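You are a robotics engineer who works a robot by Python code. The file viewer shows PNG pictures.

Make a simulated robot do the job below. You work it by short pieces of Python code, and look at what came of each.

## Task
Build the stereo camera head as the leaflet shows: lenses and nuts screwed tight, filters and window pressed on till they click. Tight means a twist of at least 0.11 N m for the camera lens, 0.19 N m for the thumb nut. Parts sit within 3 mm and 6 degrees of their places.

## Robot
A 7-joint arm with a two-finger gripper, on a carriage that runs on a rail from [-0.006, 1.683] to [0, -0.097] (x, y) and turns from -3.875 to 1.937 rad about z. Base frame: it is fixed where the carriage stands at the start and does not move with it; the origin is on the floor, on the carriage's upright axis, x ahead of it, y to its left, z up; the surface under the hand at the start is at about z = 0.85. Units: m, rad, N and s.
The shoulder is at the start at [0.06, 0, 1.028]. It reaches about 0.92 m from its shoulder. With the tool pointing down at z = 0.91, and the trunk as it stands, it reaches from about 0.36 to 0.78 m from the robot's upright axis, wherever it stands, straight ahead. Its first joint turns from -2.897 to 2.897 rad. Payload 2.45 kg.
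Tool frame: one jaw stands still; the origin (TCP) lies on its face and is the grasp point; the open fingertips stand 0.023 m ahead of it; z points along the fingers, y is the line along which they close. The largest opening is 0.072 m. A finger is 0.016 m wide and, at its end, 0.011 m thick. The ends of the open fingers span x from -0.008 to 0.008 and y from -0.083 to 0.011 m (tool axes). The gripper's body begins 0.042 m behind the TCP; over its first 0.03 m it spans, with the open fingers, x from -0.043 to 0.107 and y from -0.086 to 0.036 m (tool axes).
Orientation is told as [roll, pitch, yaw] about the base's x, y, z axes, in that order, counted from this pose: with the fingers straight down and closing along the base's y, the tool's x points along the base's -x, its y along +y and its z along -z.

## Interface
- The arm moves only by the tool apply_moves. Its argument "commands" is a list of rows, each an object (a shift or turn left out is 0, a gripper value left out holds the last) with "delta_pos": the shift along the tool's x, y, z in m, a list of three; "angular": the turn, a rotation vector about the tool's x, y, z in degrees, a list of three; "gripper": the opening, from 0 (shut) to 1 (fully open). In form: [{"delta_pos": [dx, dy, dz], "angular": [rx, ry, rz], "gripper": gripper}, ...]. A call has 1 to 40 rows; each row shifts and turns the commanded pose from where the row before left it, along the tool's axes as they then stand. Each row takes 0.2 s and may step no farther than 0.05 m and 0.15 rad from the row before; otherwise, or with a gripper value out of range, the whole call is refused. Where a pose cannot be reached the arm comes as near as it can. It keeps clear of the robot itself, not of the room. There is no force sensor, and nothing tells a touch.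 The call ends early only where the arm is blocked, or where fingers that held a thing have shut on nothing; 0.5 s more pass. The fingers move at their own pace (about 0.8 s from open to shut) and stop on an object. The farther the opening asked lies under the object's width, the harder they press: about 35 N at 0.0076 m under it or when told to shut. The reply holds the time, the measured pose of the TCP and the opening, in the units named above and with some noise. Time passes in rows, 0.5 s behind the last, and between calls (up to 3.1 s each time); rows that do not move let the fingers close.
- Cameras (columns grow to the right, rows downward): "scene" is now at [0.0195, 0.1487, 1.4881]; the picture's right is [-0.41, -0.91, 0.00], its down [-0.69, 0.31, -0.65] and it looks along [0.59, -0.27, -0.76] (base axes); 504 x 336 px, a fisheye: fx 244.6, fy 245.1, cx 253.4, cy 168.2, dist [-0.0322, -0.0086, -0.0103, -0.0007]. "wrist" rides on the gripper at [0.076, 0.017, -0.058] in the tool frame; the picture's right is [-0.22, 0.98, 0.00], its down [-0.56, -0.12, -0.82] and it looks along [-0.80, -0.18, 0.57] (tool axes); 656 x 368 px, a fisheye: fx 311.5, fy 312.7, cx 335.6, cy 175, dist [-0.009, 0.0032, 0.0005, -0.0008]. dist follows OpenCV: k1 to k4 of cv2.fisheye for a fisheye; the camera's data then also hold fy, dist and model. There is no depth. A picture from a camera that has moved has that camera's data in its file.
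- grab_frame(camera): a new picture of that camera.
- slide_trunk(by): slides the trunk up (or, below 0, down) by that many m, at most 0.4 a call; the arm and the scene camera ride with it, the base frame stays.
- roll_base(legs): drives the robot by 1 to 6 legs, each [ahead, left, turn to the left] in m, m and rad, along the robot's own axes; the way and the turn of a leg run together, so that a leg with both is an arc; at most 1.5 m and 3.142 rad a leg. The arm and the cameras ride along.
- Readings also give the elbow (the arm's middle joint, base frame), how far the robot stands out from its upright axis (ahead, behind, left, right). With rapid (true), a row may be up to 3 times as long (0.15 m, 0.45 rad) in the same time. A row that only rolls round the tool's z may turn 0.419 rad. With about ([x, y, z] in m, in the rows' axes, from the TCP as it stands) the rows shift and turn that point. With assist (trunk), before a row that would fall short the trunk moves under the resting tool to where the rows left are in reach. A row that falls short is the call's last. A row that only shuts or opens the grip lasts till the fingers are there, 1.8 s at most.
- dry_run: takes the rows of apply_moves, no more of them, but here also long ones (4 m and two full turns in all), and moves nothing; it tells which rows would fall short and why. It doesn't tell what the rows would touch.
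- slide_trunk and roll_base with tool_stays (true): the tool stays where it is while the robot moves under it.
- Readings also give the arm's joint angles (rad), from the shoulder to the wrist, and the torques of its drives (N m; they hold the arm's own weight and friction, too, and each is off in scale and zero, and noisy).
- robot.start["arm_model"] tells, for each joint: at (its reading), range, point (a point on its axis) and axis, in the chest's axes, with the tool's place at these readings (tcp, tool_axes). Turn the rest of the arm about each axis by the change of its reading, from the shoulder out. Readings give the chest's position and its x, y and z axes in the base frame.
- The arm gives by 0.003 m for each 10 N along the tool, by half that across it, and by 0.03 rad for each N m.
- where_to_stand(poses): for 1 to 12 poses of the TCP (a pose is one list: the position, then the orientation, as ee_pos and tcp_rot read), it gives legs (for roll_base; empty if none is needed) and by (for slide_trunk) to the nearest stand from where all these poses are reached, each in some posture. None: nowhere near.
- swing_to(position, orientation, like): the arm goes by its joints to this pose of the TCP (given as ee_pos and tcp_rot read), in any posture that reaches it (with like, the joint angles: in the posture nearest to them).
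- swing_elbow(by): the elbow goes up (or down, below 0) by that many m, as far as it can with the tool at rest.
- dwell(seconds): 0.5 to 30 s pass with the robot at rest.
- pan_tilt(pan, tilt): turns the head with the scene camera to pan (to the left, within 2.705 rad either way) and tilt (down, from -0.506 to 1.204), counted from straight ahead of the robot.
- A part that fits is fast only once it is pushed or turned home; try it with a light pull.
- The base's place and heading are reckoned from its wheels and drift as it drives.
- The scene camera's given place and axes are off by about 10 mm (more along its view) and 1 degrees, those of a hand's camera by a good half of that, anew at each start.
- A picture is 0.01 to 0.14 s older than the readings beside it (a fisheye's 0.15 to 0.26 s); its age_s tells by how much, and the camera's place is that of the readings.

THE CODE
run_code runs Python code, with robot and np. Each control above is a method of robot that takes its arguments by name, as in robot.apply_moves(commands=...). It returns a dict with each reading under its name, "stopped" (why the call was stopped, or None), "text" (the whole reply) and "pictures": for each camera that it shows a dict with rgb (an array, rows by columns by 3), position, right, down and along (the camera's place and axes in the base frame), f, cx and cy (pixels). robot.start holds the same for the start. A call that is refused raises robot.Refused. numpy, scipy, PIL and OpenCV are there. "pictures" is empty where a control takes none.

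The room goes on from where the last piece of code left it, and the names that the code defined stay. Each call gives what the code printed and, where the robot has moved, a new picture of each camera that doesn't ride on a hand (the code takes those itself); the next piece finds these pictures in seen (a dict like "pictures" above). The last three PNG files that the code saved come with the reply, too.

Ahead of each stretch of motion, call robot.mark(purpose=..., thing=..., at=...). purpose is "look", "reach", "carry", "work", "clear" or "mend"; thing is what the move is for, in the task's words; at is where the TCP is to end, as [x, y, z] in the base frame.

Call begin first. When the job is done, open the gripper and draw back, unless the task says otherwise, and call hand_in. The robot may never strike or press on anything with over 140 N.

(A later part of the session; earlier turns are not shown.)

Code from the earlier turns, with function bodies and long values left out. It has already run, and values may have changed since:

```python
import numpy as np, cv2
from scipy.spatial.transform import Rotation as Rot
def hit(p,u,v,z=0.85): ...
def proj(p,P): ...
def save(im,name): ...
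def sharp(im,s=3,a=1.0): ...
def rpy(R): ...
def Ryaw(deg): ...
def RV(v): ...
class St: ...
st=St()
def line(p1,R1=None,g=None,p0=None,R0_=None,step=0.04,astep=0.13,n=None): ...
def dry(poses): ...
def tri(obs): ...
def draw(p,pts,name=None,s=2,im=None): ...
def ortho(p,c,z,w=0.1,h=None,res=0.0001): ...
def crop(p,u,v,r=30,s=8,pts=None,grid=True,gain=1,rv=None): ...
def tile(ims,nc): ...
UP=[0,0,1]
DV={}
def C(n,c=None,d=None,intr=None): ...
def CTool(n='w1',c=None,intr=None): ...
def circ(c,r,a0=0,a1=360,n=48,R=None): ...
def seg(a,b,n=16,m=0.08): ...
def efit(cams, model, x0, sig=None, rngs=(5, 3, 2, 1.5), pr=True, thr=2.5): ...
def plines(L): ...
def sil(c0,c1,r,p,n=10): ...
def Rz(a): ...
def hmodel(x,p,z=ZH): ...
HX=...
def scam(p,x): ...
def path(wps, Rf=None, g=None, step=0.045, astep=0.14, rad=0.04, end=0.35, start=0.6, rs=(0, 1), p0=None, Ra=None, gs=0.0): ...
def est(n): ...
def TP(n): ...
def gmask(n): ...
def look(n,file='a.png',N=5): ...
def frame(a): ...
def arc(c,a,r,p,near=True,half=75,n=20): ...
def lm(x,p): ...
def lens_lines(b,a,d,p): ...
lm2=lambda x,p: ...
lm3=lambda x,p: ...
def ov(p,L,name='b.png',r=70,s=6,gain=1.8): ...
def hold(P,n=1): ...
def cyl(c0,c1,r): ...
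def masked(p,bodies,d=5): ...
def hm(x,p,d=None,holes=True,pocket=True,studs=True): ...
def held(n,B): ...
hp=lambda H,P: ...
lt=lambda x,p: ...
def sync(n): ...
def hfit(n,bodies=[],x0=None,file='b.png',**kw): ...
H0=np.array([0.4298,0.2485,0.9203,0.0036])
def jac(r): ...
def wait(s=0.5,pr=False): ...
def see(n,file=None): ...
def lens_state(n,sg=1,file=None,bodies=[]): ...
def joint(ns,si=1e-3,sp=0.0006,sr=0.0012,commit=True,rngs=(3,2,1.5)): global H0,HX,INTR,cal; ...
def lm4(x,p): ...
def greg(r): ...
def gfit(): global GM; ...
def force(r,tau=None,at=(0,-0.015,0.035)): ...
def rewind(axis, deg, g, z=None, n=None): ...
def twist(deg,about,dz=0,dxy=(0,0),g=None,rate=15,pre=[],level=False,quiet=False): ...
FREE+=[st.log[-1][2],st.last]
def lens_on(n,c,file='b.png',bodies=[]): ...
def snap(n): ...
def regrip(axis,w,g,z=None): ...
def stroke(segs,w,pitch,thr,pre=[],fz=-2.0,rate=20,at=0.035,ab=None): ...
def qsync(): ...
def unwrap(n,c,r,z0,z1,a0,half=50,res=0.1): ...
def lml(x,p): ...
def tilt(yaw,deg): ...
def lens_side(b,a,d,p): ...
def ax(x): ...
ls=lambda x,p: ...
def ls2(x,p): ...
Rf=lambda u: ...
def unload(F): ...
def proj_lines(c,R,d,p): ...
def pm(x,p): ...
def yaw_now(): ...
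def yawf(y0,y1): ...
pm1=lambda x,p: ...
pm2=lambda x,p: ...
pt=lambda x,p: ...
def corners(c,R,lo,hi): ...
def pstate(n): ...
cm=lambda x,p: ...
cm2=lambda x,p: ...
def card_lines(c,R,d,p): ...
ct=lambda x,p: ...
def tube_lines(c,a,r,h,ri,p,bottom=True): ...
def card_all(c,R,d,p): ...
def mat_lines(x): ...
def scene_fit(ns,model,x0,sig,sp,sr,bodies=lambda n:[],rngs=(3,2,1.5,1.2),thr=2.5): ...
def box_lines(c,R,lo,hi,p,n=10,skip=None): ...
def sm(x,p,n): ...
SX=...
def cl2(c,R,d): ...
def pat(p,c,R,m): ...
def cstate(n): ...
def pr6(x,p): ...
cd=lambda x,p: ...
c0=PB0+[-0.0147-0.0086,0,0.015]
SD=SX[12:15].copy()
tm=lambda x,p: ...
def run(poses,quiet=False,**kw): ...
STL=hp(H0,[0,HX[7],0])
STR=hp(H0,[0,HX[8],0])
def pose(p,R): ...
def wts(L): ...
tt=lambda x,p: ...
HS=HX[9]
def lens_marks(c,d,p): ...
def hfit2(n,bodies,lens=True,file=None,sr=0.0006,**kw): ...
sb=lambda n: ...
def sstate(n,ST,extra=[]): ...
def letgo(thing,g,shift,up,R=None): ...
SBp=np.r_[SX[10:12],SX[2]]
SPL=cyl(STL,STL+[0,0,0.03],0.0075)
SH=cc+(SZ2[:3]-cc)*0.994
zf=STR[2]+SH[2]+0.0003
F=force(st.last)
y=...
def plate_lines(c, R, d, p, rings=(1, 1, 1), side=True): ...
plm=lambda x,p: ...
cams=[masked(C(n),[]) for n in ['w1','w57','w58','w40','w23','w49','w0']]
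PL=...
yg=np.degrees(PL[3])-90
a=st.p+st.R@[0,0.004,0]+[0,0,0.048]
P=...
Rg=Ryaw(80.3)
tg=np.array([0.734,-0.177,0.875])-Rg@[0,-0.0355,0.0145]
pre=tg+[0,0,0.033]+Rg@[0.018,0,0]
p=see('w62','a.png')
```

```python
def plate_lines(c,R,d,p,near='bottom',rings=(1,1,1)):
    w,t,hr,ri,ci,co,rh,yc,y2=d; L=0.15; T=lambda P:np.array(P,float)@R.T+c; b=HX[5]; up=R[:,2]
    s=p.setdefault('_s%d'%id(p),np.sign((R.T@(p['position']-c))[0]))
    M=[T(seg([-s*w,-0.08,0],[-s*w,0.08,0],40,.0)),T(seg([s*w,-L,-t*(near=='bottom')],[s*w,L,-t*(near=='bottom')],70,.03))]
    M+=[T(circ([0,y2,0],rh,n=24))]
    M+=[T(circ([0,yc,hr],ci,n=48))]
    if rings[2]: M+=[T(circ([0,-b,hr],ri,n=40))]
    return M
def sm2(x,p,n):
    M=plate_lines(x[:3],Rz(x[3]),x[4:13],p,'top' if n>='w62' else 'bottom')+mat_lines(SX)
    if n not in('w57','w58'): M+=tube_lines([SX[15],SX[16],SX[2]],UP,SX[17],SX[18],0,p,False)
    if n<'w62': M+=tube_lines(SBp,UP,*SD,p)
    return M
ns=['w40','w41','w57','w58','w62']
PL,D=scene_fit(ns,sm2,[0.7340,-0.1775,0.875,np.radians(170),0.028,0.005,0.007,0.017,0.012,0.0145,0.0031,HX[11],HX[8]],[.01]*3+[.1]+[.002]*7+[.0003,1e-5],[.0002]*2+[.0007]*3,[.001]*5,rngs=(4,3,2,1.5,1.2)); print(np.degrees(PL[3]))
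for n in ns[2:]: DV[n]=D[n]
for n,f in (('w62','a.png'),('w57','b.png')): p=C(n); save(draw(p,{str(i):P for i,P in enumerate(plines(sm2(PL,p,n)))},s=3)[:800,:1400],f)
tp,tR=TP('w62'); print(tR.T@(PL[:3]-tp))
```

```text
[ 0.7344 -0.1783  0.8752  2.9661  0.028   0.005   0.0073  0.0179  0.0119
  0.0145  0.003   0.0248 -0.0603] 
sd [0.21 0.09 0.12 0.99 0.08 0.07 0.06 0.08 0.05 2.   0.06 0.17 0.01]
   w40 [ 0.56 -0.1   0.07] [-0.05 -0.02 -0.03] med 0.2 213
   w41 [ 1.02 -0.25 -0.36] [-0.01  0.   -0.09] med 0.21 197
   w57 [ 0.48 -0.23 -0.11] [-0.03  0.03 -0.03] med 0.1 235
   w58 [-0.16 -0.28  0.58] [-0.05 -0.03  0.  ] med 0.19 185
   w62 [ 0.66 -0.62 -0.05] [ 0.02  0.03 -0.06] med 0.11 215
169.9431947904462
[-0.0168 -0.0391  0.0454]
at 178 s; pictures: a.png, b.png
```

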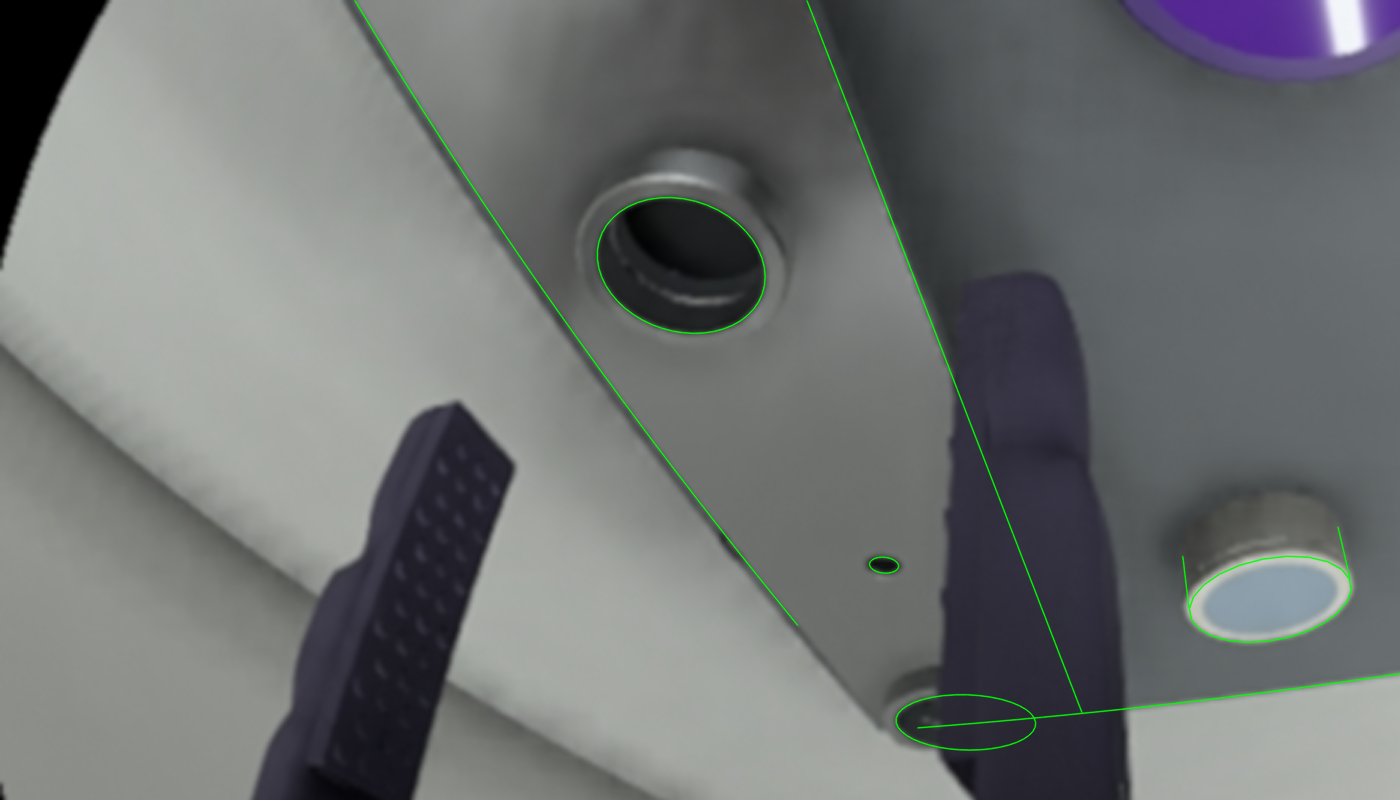

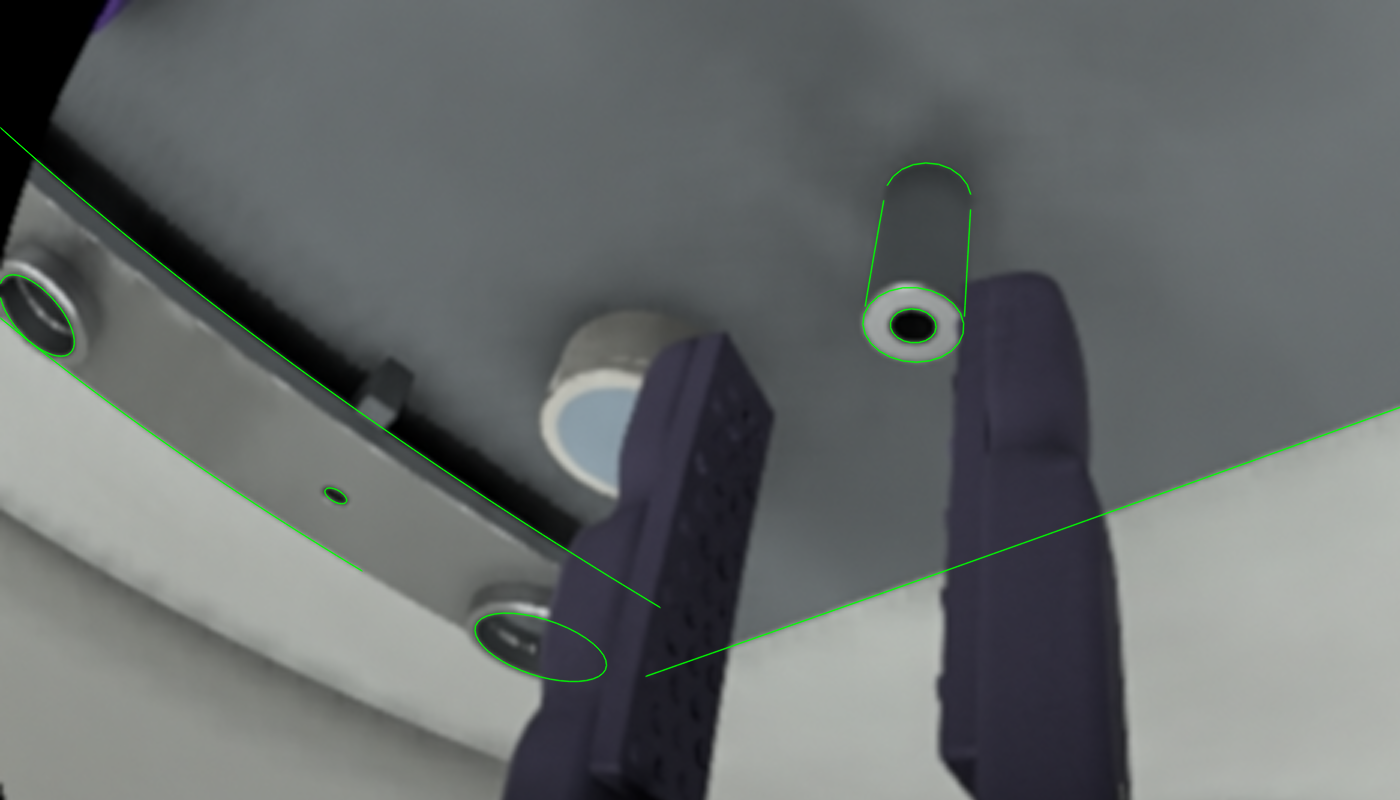

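```python
sync('w62'); Rg=Ryaw(np.degrees(PL[3])-90); tg=PL[:3]-Rg@[0,-0.033,0.0135]
run(path([tg+[0,0,0.02],tg],Rg,step=0.016,rad=0.006)); FREE.append(st.last); p=see('w63','a.png'); FREE.append(st.last); gfit()
PLD=PL[4:].copy(); pl1=lambda x,p:plate_lines(x[:3],Rz(x[3]),PLD,p,'top')
Y=efit([p],pl1,PL[:4],sig=[.01,.01,.001,.02],rngs=(5,3,2,1.5)); save(draw(p,{str(i):P for i,P in enumerate(pl1(Y,p))},s=3)[:900,:1200],'b.png')
tp,tR=TP('w63'); print(tR.T@(Y[:3]-tp),np.degrees(Y[3])-90-np.degrees(rpy(tR)[2]))
```

```text
t 179.5 pos [ 0.7032 -0.1724  0.8888] rot [ 0.2 -0.1 79.9] g 0.0718 err mm [1.3 0.1 0.1] deg [ 0.1   0.22 -0.02] stop None
   q [0.335, 0.92, 0.175, 0.942, -0.593, 1.538, -2.035] tau [0.61, -27.88, 1.02, -8.82, 0.01, -0.23, 0.1] chest [0.0008, -0.0004, 0.9079]
w63 cam [ 1.9 -0.3  0.9] [0.15 0.1  0.11] read [ 1.1 -0.1  0.4] [ 0.15  0.21 -0.02] fk [ 1.9 -0.1  0.7] [0.16 0.13 0.03]
[ 2.4143  1.2453  0.8097  0.9154  0.075   0.3046  0.0356  0.0483 -0.5179
 -0.5061 -0.0039 -0.0275  0.0552] [0.3156 0.3906 0.2571 0.2907 0.0612 0.0635 0.0519]
fit [ 0.7339 -0.1778  0.8753  2.9671] sd*1e3 [0.05 0.04 0.05 0.51] n 134 rms 0.24
[-0.0002 -0.0309  0.014 ] -0.0009993503162633033
at 180 s; pictures: scene, a.png, b.png
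```

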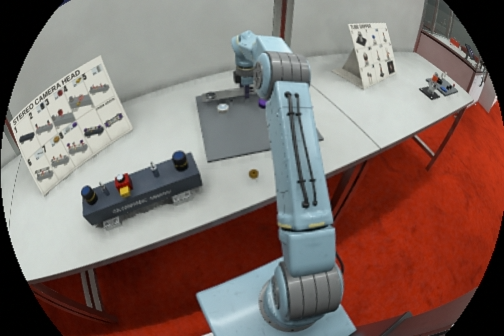

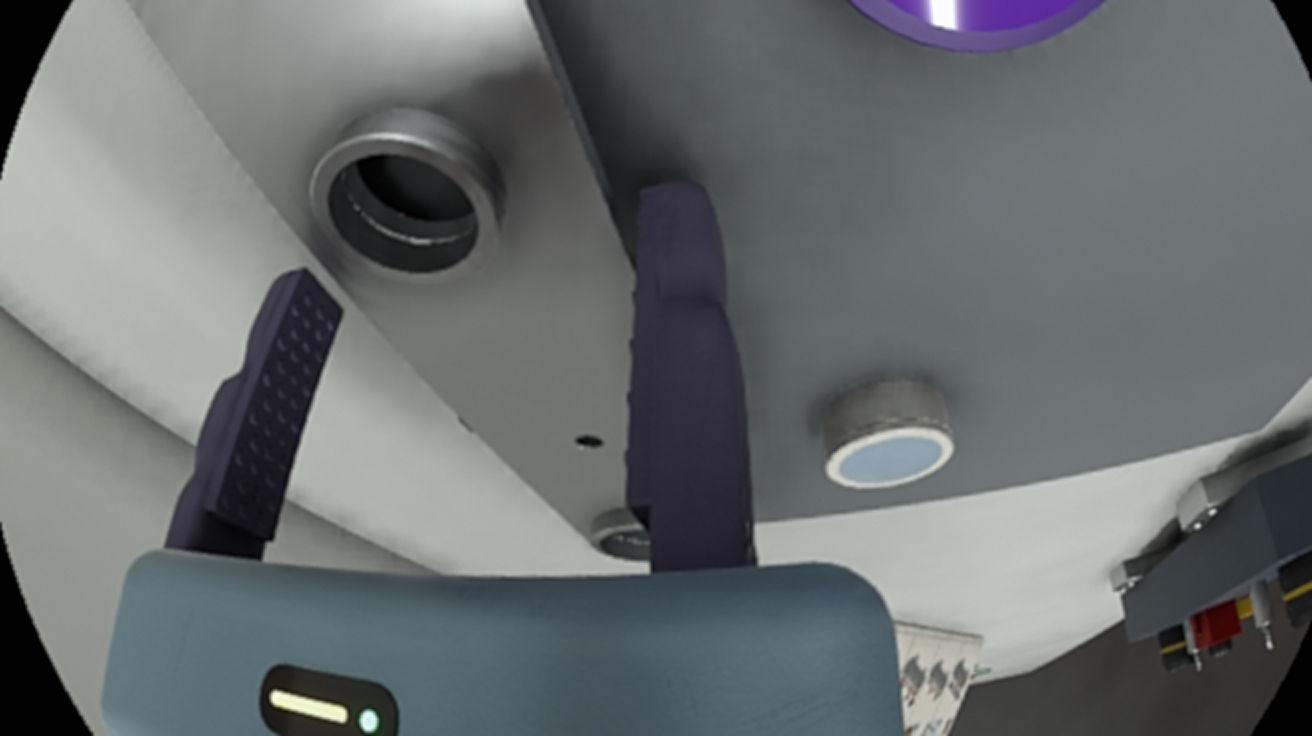

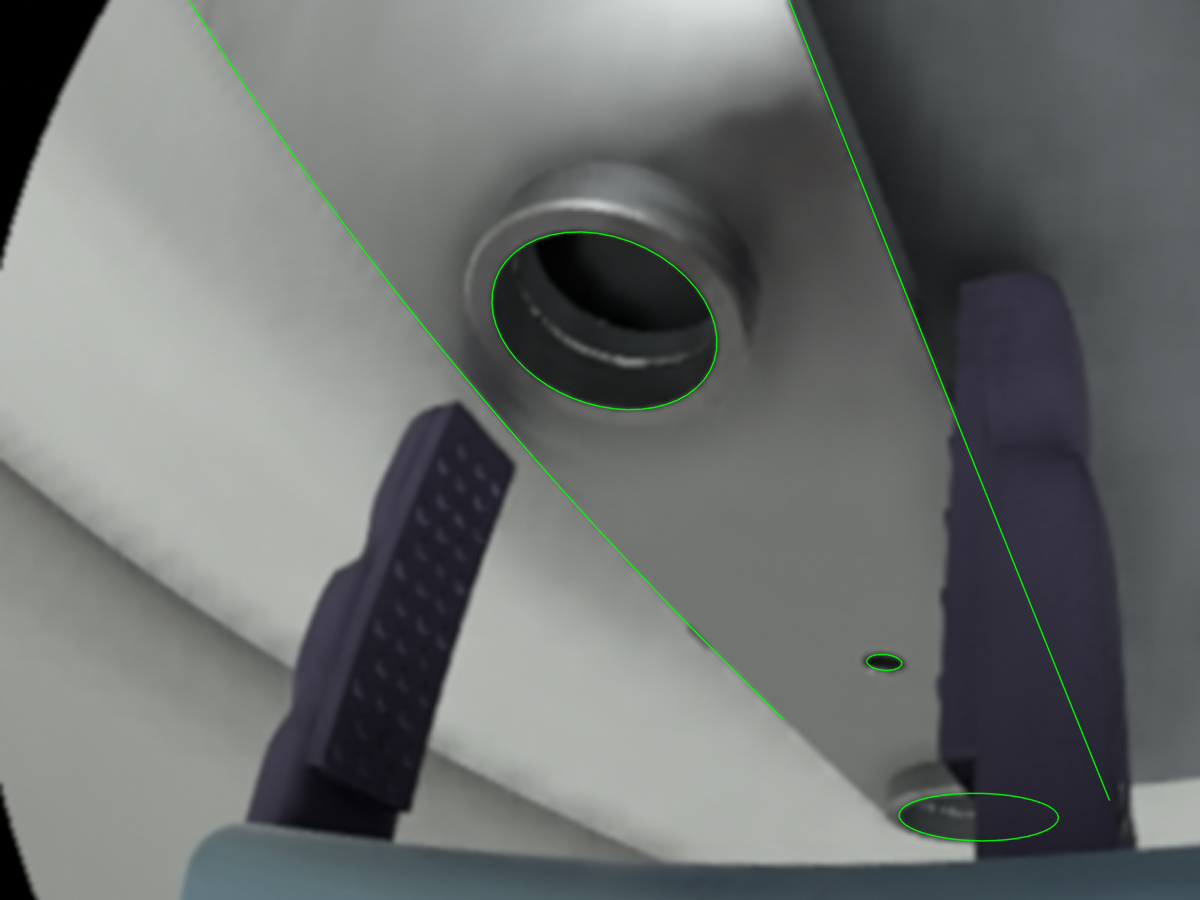

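```python
t=st.p+st.R@[0,-0.0028,0]
run([(t,st.R,0.062),(t,st.R,0.0)]); assert 0.052<st.last['grip_width']<0.059
qsync(); Rp=Ryaw(np.degrees(H0[3])-90); PLH=np.array([0,-0.028,0.014]); ti=H0[:3]+[0,0,HS+0.017]-Rp@PLH
robot.mark(purpose='carry',thing='front plate',at=list(ti-[0,0,0.028]))
run([(st.p+[-0.001,0,0.008],st.R,None),(st.p+[-0.004,0,0.025],st.R,None),(st.p+[-0.012,0.003,0.045],st.R,None)]); p=see('w64','a.png'); print(force(st.last,st.tau))
RP=Ryaw(-90).T
plt_=lambda x,p:plate_lines(x[:3],RV(x[3:6])@RP,PLD,p,'top')
pc=CTool('w64'); PZ=efit([pc],plt_,np.r_[PLH,0,0,0],sig=[.003,.001,.001,.005,.02,.01],rngs=(5,3,2,1.5)); save(draw(pc,{str(i):P for i,P in enumerate(plt_(PZ,pc))},s=3)[:900,:1200],'b.png')
sync('w64'); P=path([st.p+[-0.04,0.02,0.07],[0.52,0.1,1.025],np.r_[ti[:2],1.022],ti],yawf(yaw_now(),np.degrees(H0[3])-90),rs=(0.05,0.88),rad=0.06,step=0.035); print(len(P)); dry(P)
```

```text
t 181.0 pos [ 0.7058 -0.1731  0.8896] rot [-0.3  0.5 80.5] g 0.0553 err mm [ 1.1 -0.1  0.9] deg [-0.56 -0.19  0.56] stop None
   q [0.33, 0.923, 0.171, 0.934, -0.602, 1.538, -2.04] tau [-0.66, -27.21, 0.23, -8.97, -0.24, -0.03, 0.0] chest [0.0007, -0.0004, 0.9079]
t 182.1 pos [ 0.6949 -0.1706  0.9347] rot [-0.1  0.5 80.6] g 0.0553 err mm [ 0.1 -0.4  0.3] deg [0.07 0.24 0.07] stop None
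   q [0.33, 0.859, 0.166, 0.929, -0.625, 1.628, -2.084] tau [-0.54, -28.76, 0.16, -9.4, -0.21, -0.07, -0.02] chest [0.001, -0.0005, 0.9079]
w64 cam [-1.4 -1.2 -1.7] [ 0.16  0.18 -0.09] read [ 0.1 -0.3  0.5] [ 0.07  0.24 -0.04] fk [-0.3 -0.7 -1.6] [ 0.17  0.29 -0.03]
[-0.45 -0.04  2.25 -0.04]
fit [ 0.0002 -0.028   0.015   0.0044 -0.0088  0.0068] sd*1e3 [0.1  0.06 0.1  1.75 0.75 0.71] n 116 rms 0.27
26
every row is in reach
at 183 s; pictures: scene, a.png, b.png
```

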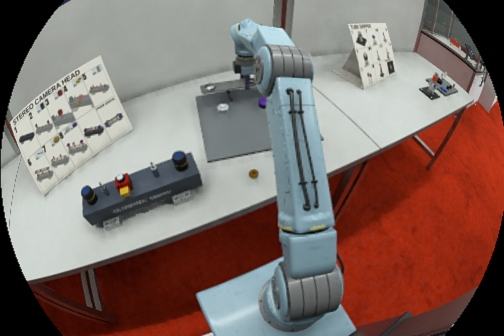

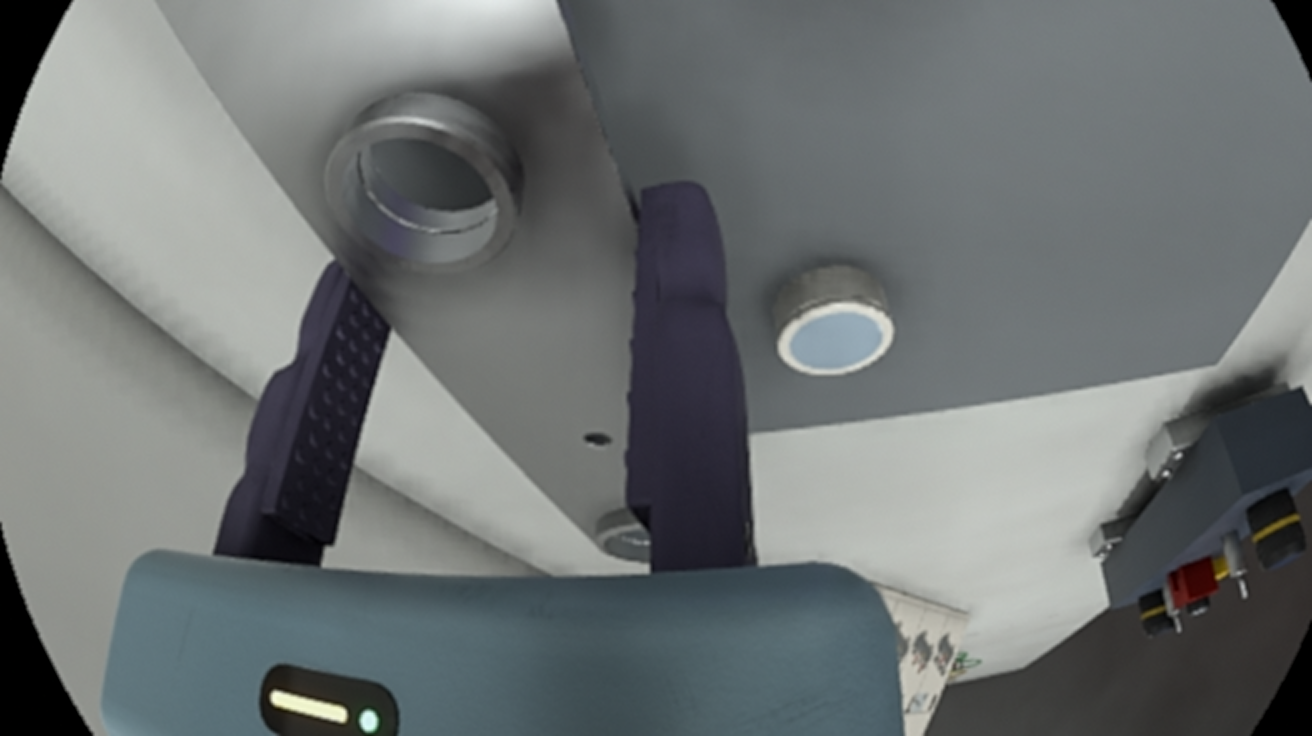

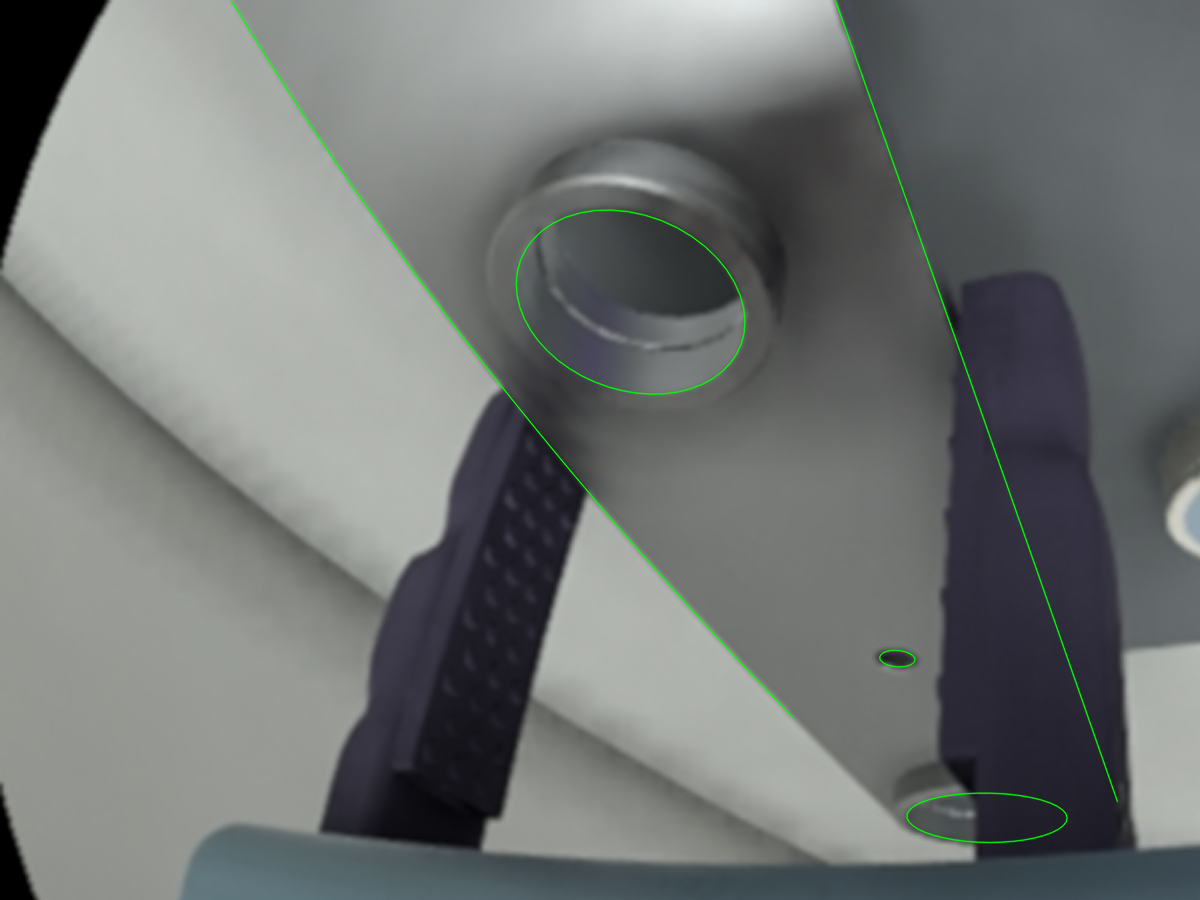

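```python
Rt=Rz(H0[3])@(RV(PZ[3:6])@RP).T; ti=H0[:3]+[0,0,HS+0.015]-Rt@PZ[:3]
y0=yaw_now(); y1=np.degrees(rpy(Rt)[2]); e=Rot.from_matrix(Rt@Ryaw(y1).T).as_rotvec()
P=path([st.p+[-0.04,0.02,0.07],[0.52,0.1,1.025],np.r_[ti[:2],1.022],ti],lambda u:RV(e*u)@Ryaw(y0+(y1-y0)*u),rs=(0.05,0.88),rad=0.06,step=0.035)
run(P); p=see('w65','a.png'); FP0=force(st.last,st.tau); print(FP0)
pc=CTool('w65'); PZ2=efit([pc],plt_,PZ,sig=[.003,.001,.001,.005,.02,.01],rngs=(5,3,2,1.5))
save(draw(p,{str(i):P for i,P in enumerate(hm(H0,p)+mat_lines(SX))},im=draw(pc,{str(i):P for i,P in enumerate(plt_(PZ2,pc))})),'b.png')
```

```text
t 188.2 pos [0.4586 0.2489 0.9993] rot [  0.3   0.6 -89.4] g 0.0553 err mm [0.9 1.  2.2] deg [ 0.13 -0.09 -0.07] stop None
   q [-0.719, 0.311, -0.211, 1.705, -0.295, 1.325, 1.676] tau [0.45, -17.44, -1.29, -8.71, 0.12, 0.24, 0.05] chest [0.0007, -0.0004, 0.908]
w65 cam [2.  0.1 2.6] [ 0.08 -0.09 -0.04] read [1.  0.9 2.5] [ 0.13 -0.09 -0.07] fk [2.4 0.5 3. ] [ 0.17 -0.27 -0.06]
[-0.57 -0.43  2.51 -0.02]
fit [ 0.0008 -0.0277  0.0144  0.0015 -0.0084  0.0079] sd*1e3 [0.08 0.06 0.08 1.53 0.68 0.64] n 123 rms 0.28
at 189 s; pictures: scene, a.png, b.png
```

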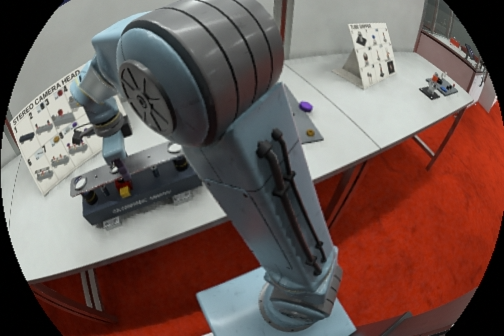

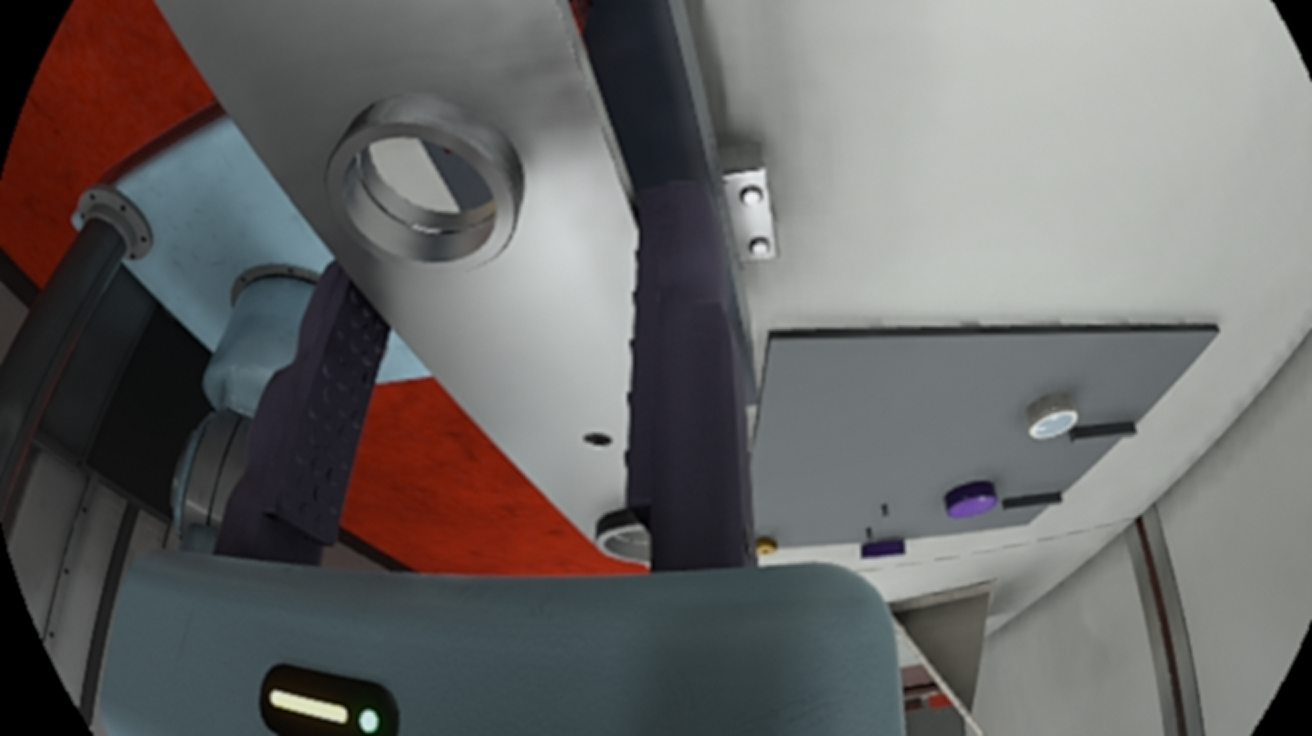

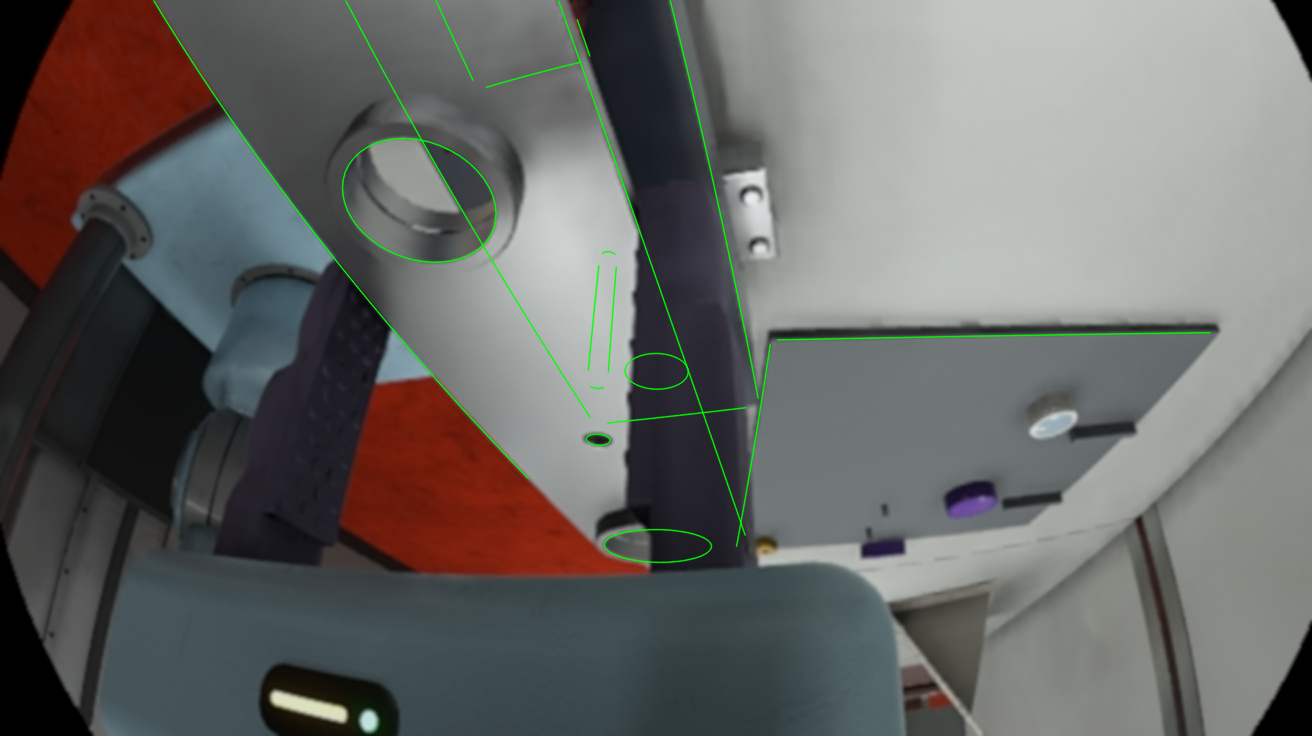

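```python
print(tri([(C('w65'),751/2-.25,197/2-.25),(C('w17'),1181/2-.25,218/2-.25),(C('w33'),819/2-.25,33/2-.25),(C('w40'),1024/2-.25,429/2-.25)]))
Xb=tri([(C('w65'),766/2-.25,168/2-.25),(C('w33'),774/2-.25,55/2-.25),(C('w34'),818/2-.25,127/2-.25),(C('w40'),1010/2-.25,439/2-.25)]); print(Xb)
print(hit(C('w65'),776/2-.25,257/2-.25,Xb[0][2]))
save(tile([crop(C(n),*proj(C(n),[0.478,0.16,0.87]),r=r,s=int(200/r),gain=1.2) for n,r in [('w65',40),('w17',40),('w33',50),('w40',40),('w30',40),('w16',40)]],3),'a.png')
```

```text
(array([0.4766, 0.1623, 0.8719]), [array([ 0.2, -0.5]), array([-0.3,  0.6]), array([-0.9, -1.2]), array([0.4, 0.3])])
(array([0.4833, 0.1728, 0.8693]), [array([-0.6,  0.2]), array([-1.3,  0.5]), array([2.6, 0.2]), array([-0.9, -0.1])])
[0.4831 0.1241 0.8693]
at 189 s; pictures: a.png
```

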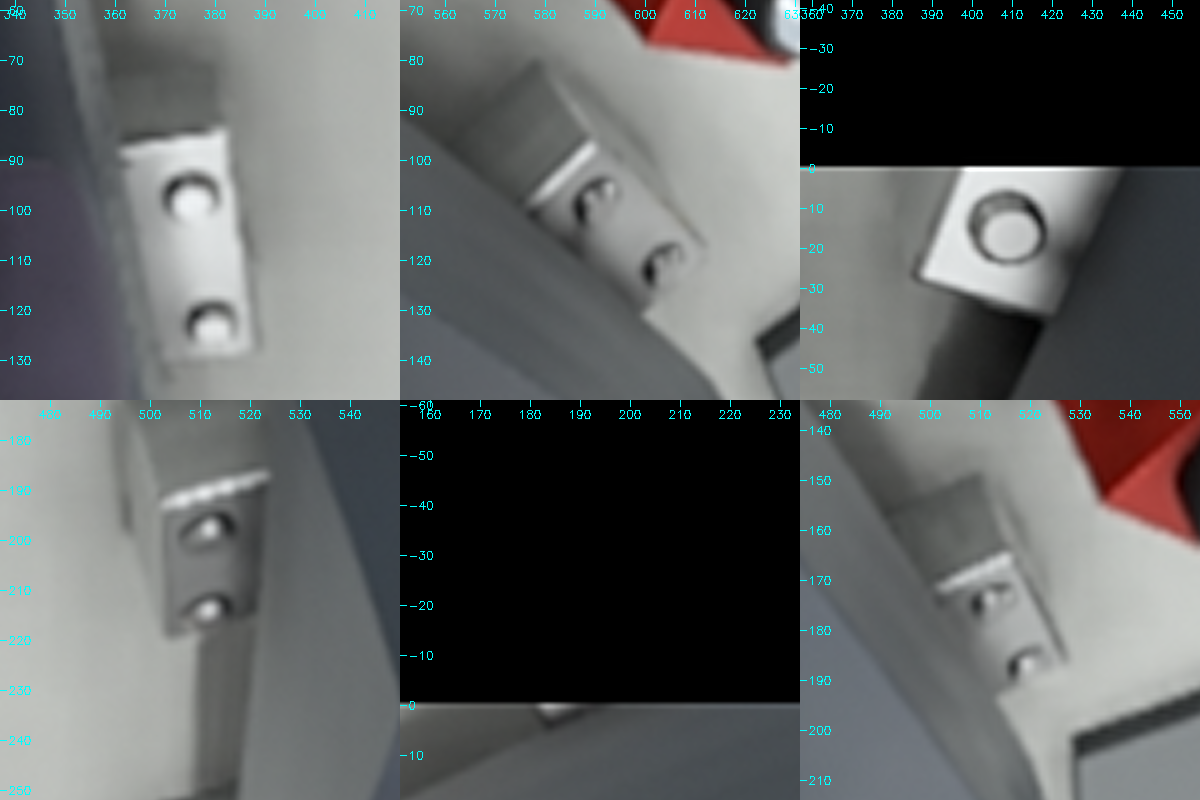

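```python
def lm_plate(x,p,n):
    T=lambda P:np.array(P,float)@Rz(H0[3]).T+H0[:3]; Wd=HX[4]
    far=T(seg([-Wd,-0.12,0],[-Wd,0.05,0],120,0)); tp,tR=TP(n); Rp_=tR@RV(PZ[3:6])@RP; c=tp+tR@PZ[:3]
    if '_k' not in p:
        o=Rp_.T@(p['position']-c); v=(far-p['position'])@Rp_; ok=np.ones(len(far),bool)
        for z in (0.0073,-0.005): ok&=np.linalg.norm((o+v*((z-o[2])/v[:,2:]))[:,:2]-[0,0.0248],axis=1)<0.0108
        p['_k']=ok
    M=[T(seg([Wd,-0.02,0],[Wd,0.05,0],30,0))]+mat_lines(SX)+tube_lines([SX[15],SX[16],SX[2]],UP,SX[17],SX[18],0,p,False)
    if p['_k'].sum()>3: M+=[far[p['_k']]]
    return M
def plstate(n,new=True):
    global PZ
    if new: see(n)
    DV[n]=np.zeros(6); _,D=scene_fit([n],lm_plate,[0.0],[1.0],[.0005],[.0008],rngs=(3,2,1.5,1.2)); DV[n]=D[n]
    pc=CTool(n); PZn=efit([pc],plt_,PZ,sig=[.001,.0001,.0002,.002,.02,.005],rngs=(5,3,2,1.5))
    tp,tR=TP(n); Rp_=tR@RV(PZn[3:6])@RP; c=tp+tR@PZn[:3]
    print('L stud-hole',1000*(STL+[0,0,HS]-c-Rp_@[0,HX[7],-0.005]),'R',1000*(STR+[0,0,HS]-c-Rp_@[0,HX[8],-0.005]),'rot',np.degrees(Rot.from_matrix(Rp_@Rz(-H0[3])).as_rotvec()),'F',force(st.last,st.tau)-FP0)
    p=C(n); save(draw(p,{str(i):P for i,P in enumerate(lm_plate(0,p,n))},im=draw(pc,{str(i):P for i,P in enumerate(plt_(PZn,pc))})),'b.png'); sync(n)
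    return c,Rp_,PZn
PZ=(PZ+PZ2)/2; c,Rp_,PZn=plstate('w65',False)
```

```text
[0.] 
sd [1000.]
   w65 [ 0.29 -0.65 -0.1 ] [-0.05 -0.05 -0.02] med 0.19 116
fit [ 0.0008 -0.0278  0.0145  0.003  -0.0087  0.0076] sd*1e3 [0.06 0.05 0.06 1.19 0.63 0.62] n 123 rms 0.28
L stud-hole [ -2.3066  -0.3438 -12.8972] R [ -2.0094  -0.343  -12.7596] rot [ 0.0576 -0.2255 -0.123 ] F [0. 0. 0. 0.]
at 189 s; pictures: b.png
```

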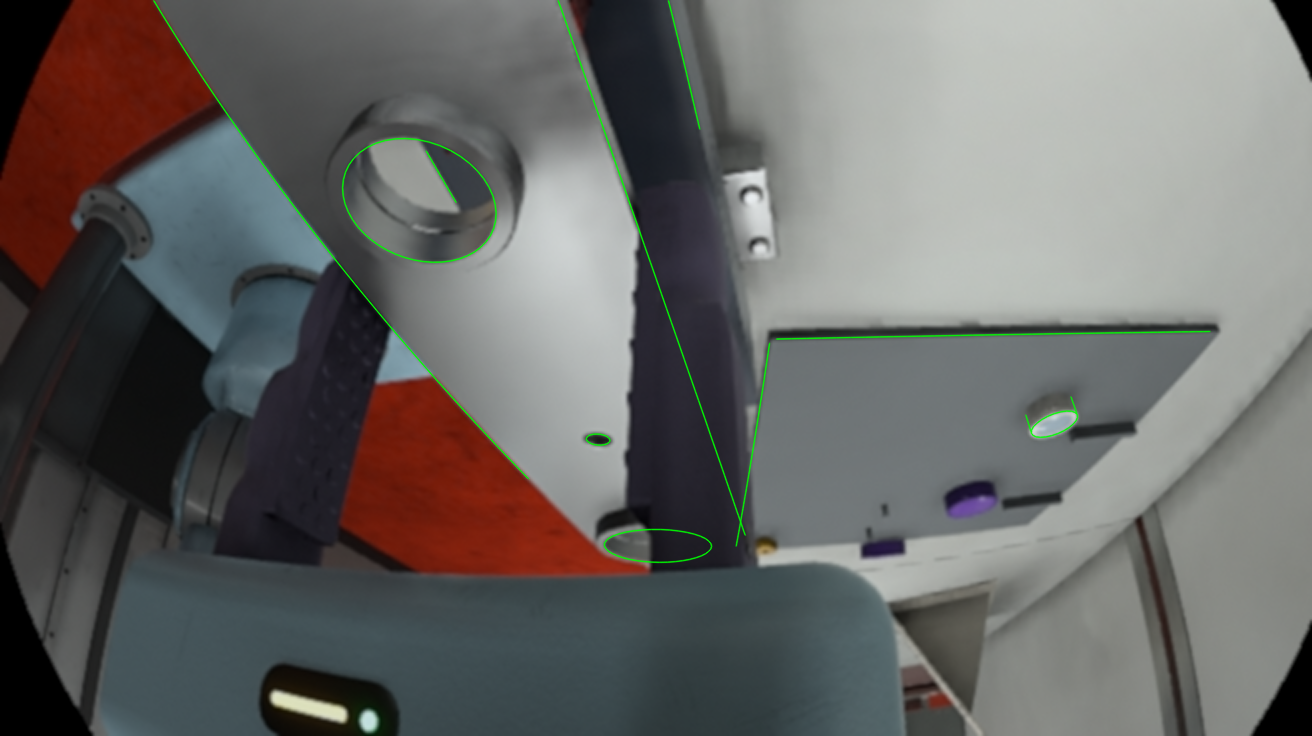

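```python
d=np.array([-0.0016,-0.0003,-0.0108])
run([(st.p+d+[0,0,0.004],st.R,None),(st.p+d,st.R,None)]); c,Rp_,PZn=plstate('w66')
```

```text
t 189.4 pos [0.4567 0.2488 0.9874] rot [  0.5   0.6 -89.4] g 0.0553 err mm [-1.3  1.5 -1.3] deg [ 0.07 -0.06  0.01] stop None
   q [-0.721, 0.314, -0.209, 1.733, -0.279, 1.285, 1.689] tau [0.61, -17.36, -1.31, -8.78, 0.19, 0.12, 0.04] chest [0.0008, -0.0004, 0.9079]
w66 cam [-1.3 -1.   1.3] [-0.    0.11  0.07] read [-1.3  1.4 -1.2] [0.07 0.05 0.01] fk [-0.7  1.1 -0.3] [0.07 0.01 0.06]
[0.] 
sd [1000.]
   w66 [ 0.6  -0.16 -0.59] [-0.04 -0.08  0.02] med 0.21 115
fit [ 0.0006 -0.0279  0.0147  0.0025 -0.0095  0.0066] sd*1e3 [0.06 0.05 0.06 1.22 0.63 0.62] n 121 rms 0.28
L stud-hole [ 0.2815  0.3756 -1.5843] R [ 0.2883  0.3756 -1.5901] rot [-0.0014 -0.2515 -0.0028] F [ 0.46  0.37 -0.73  0.03]
at 190 s; pictures: scene, b.png
```

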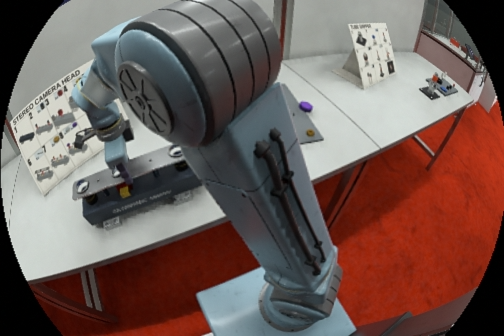

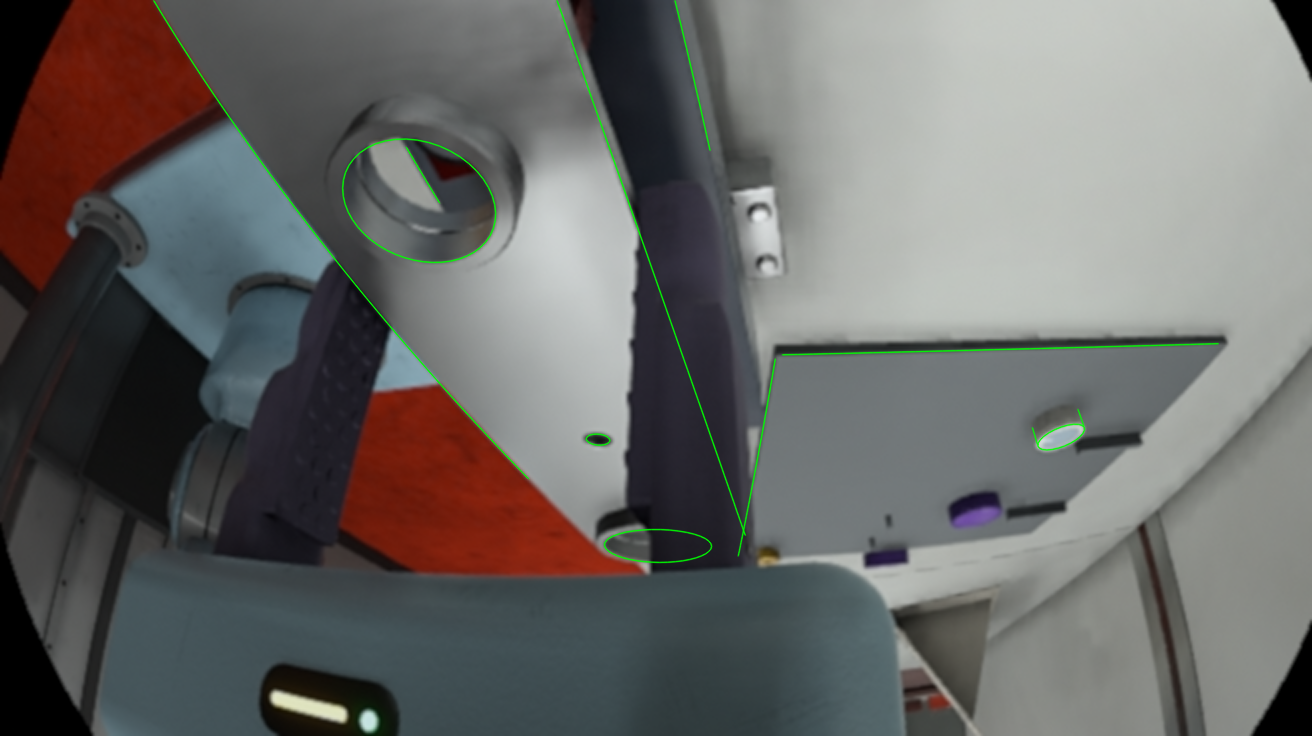

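```python
FP0=(FP0+force(st.last,st.tau))/2
run([(st.p+[0.0002,0.0002,-z],st.R,None) for z in (0.002,0.0045)]); c,Rp_,PZn=plstate('w67')
```

```text
t 190.6 pos [0.4578 0.2483 0.9847] rot [  0.3   0.6 -89.4] g 0.0553 err mm [0.3 1.  0.8] deg [ 0.09  0.05 -0.06] stop None
   q [-0.721, 0.318, -0.209, 1.74, -0.274, 1.272, 1.691] tau [0.39, -17.1, -1.18, -8.28, 0.15, 0.1, 0.07] chest [0.0008, -0.0004, 0.9079]
w67 cam [ 0.5 -0.4  1.3] [ 0.01 -0.03  0.08] read [0.4 1.  0.9] [ 0.09  0.05 -0.06] fk [0.5 1.5 1.2] [ 0.09 -0.09  0.04]
[0.] 
sd [1000.]
   w67 [-0.5  -0.24 -0.53] [-0.02 -0.04 -0.02] med 0.19 118
fit [ 0.0007 -0.0278  0.0146  0.0015 -0.0098  0.0066] sd*1e3 [0.06 0.05 0.06 1.2  0.65 0.64] n 118 rms 0.26
L stud-hole [0.0329 0.2049 2.2189] R [0.0302 0.2048 2.2148] rot [-0.0003 -0.3455  0.0011] F [ 0.2    0.205 -0.685  0.015]
at 191 s; pictures: scene, b.png
```

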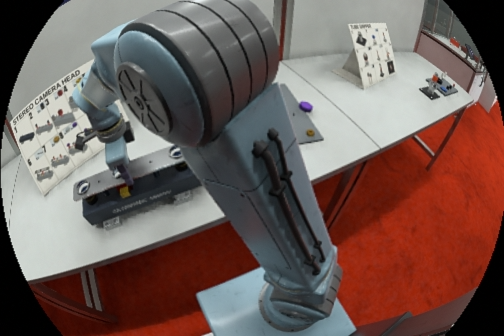

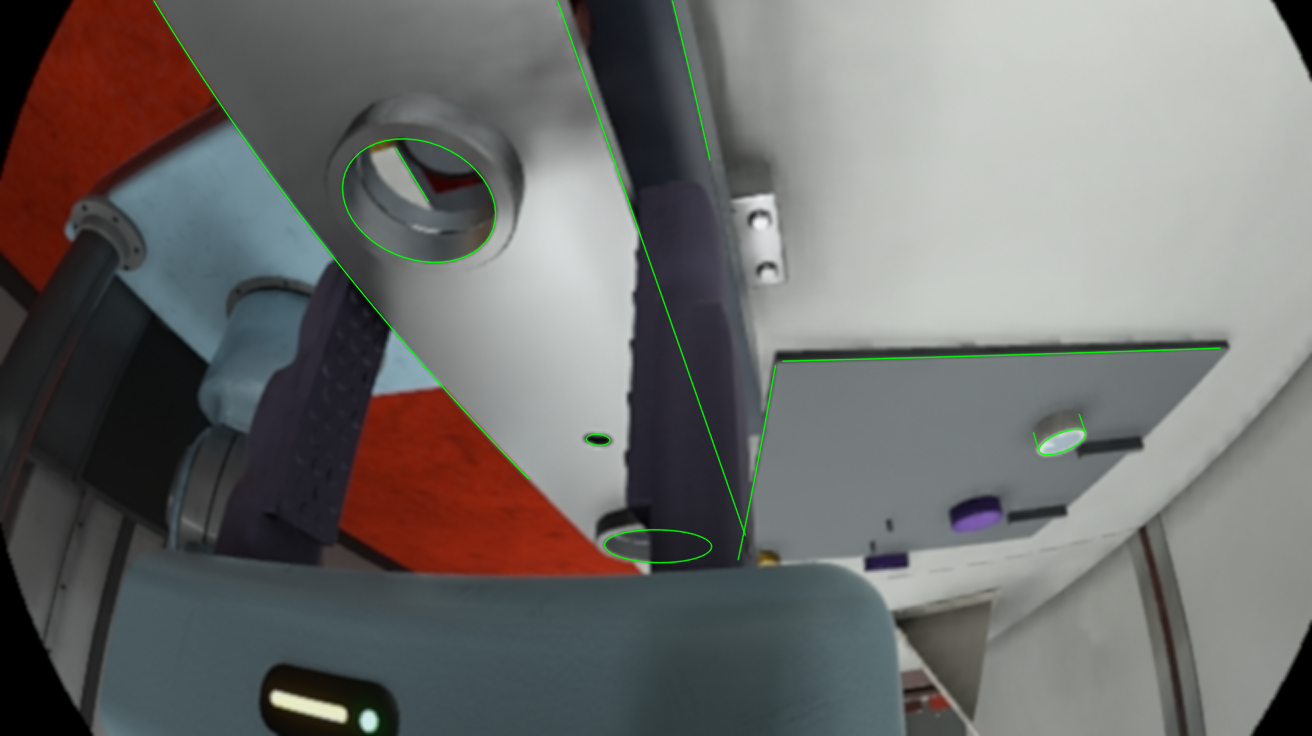

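```python
run([(st.p+[0,0,-z],st.R,None) for z in (0.003,0.0055,0.0075)]); c,Rp_,PZn=plstate('w68')
```

```text
t 192.0 pos [0.4559 0.2492 0.9768] rot [  0.3   0.6 -89.4] g 0.0553 err mm [-1.6  2.  -0.2] deg [ 0.07  0.09 -0.06] stop None
   q [-0.721, 0.326, -0.208, 1.754, -0.262, 1.244, 1.7] tau [0.25, -17.16, -0.94, -8.57, 0.18, 0.14, 0.05] chest [0.0008, -0.0003, 0.9079]
w68 cam [0.3 1.3 1.2] [-0.05  0.05  0.06] read [-1.6  1.9 -0.1] [ 0.07  0.09 -0.06] fk [ 0.2  1.9 -0.5] [ 0.05  0.   -0.02]
[0.] 
sd [1000.]
   w68 [ 0.44  0.07 -0.17] [ 0.   -0.02 -0.06] med 0.18 119
fit [ 0.0006 -0.0279  0.0147  0.0033 -0.0097  0.0058] sd*1e3 [0.06 0.05 0.06 1.2  0.72 0.68] n 118 rms 0.32
L stud-hole [ 0.1277 -1.3998  9.3578] R [ 0.1221 -1.3998  9.3757] rot [ 0.0082 -0.1988  0.0023] F [ 0.01   0.275 -0.615 -0.015]
at 193 s; pictures: scene, b.png
```

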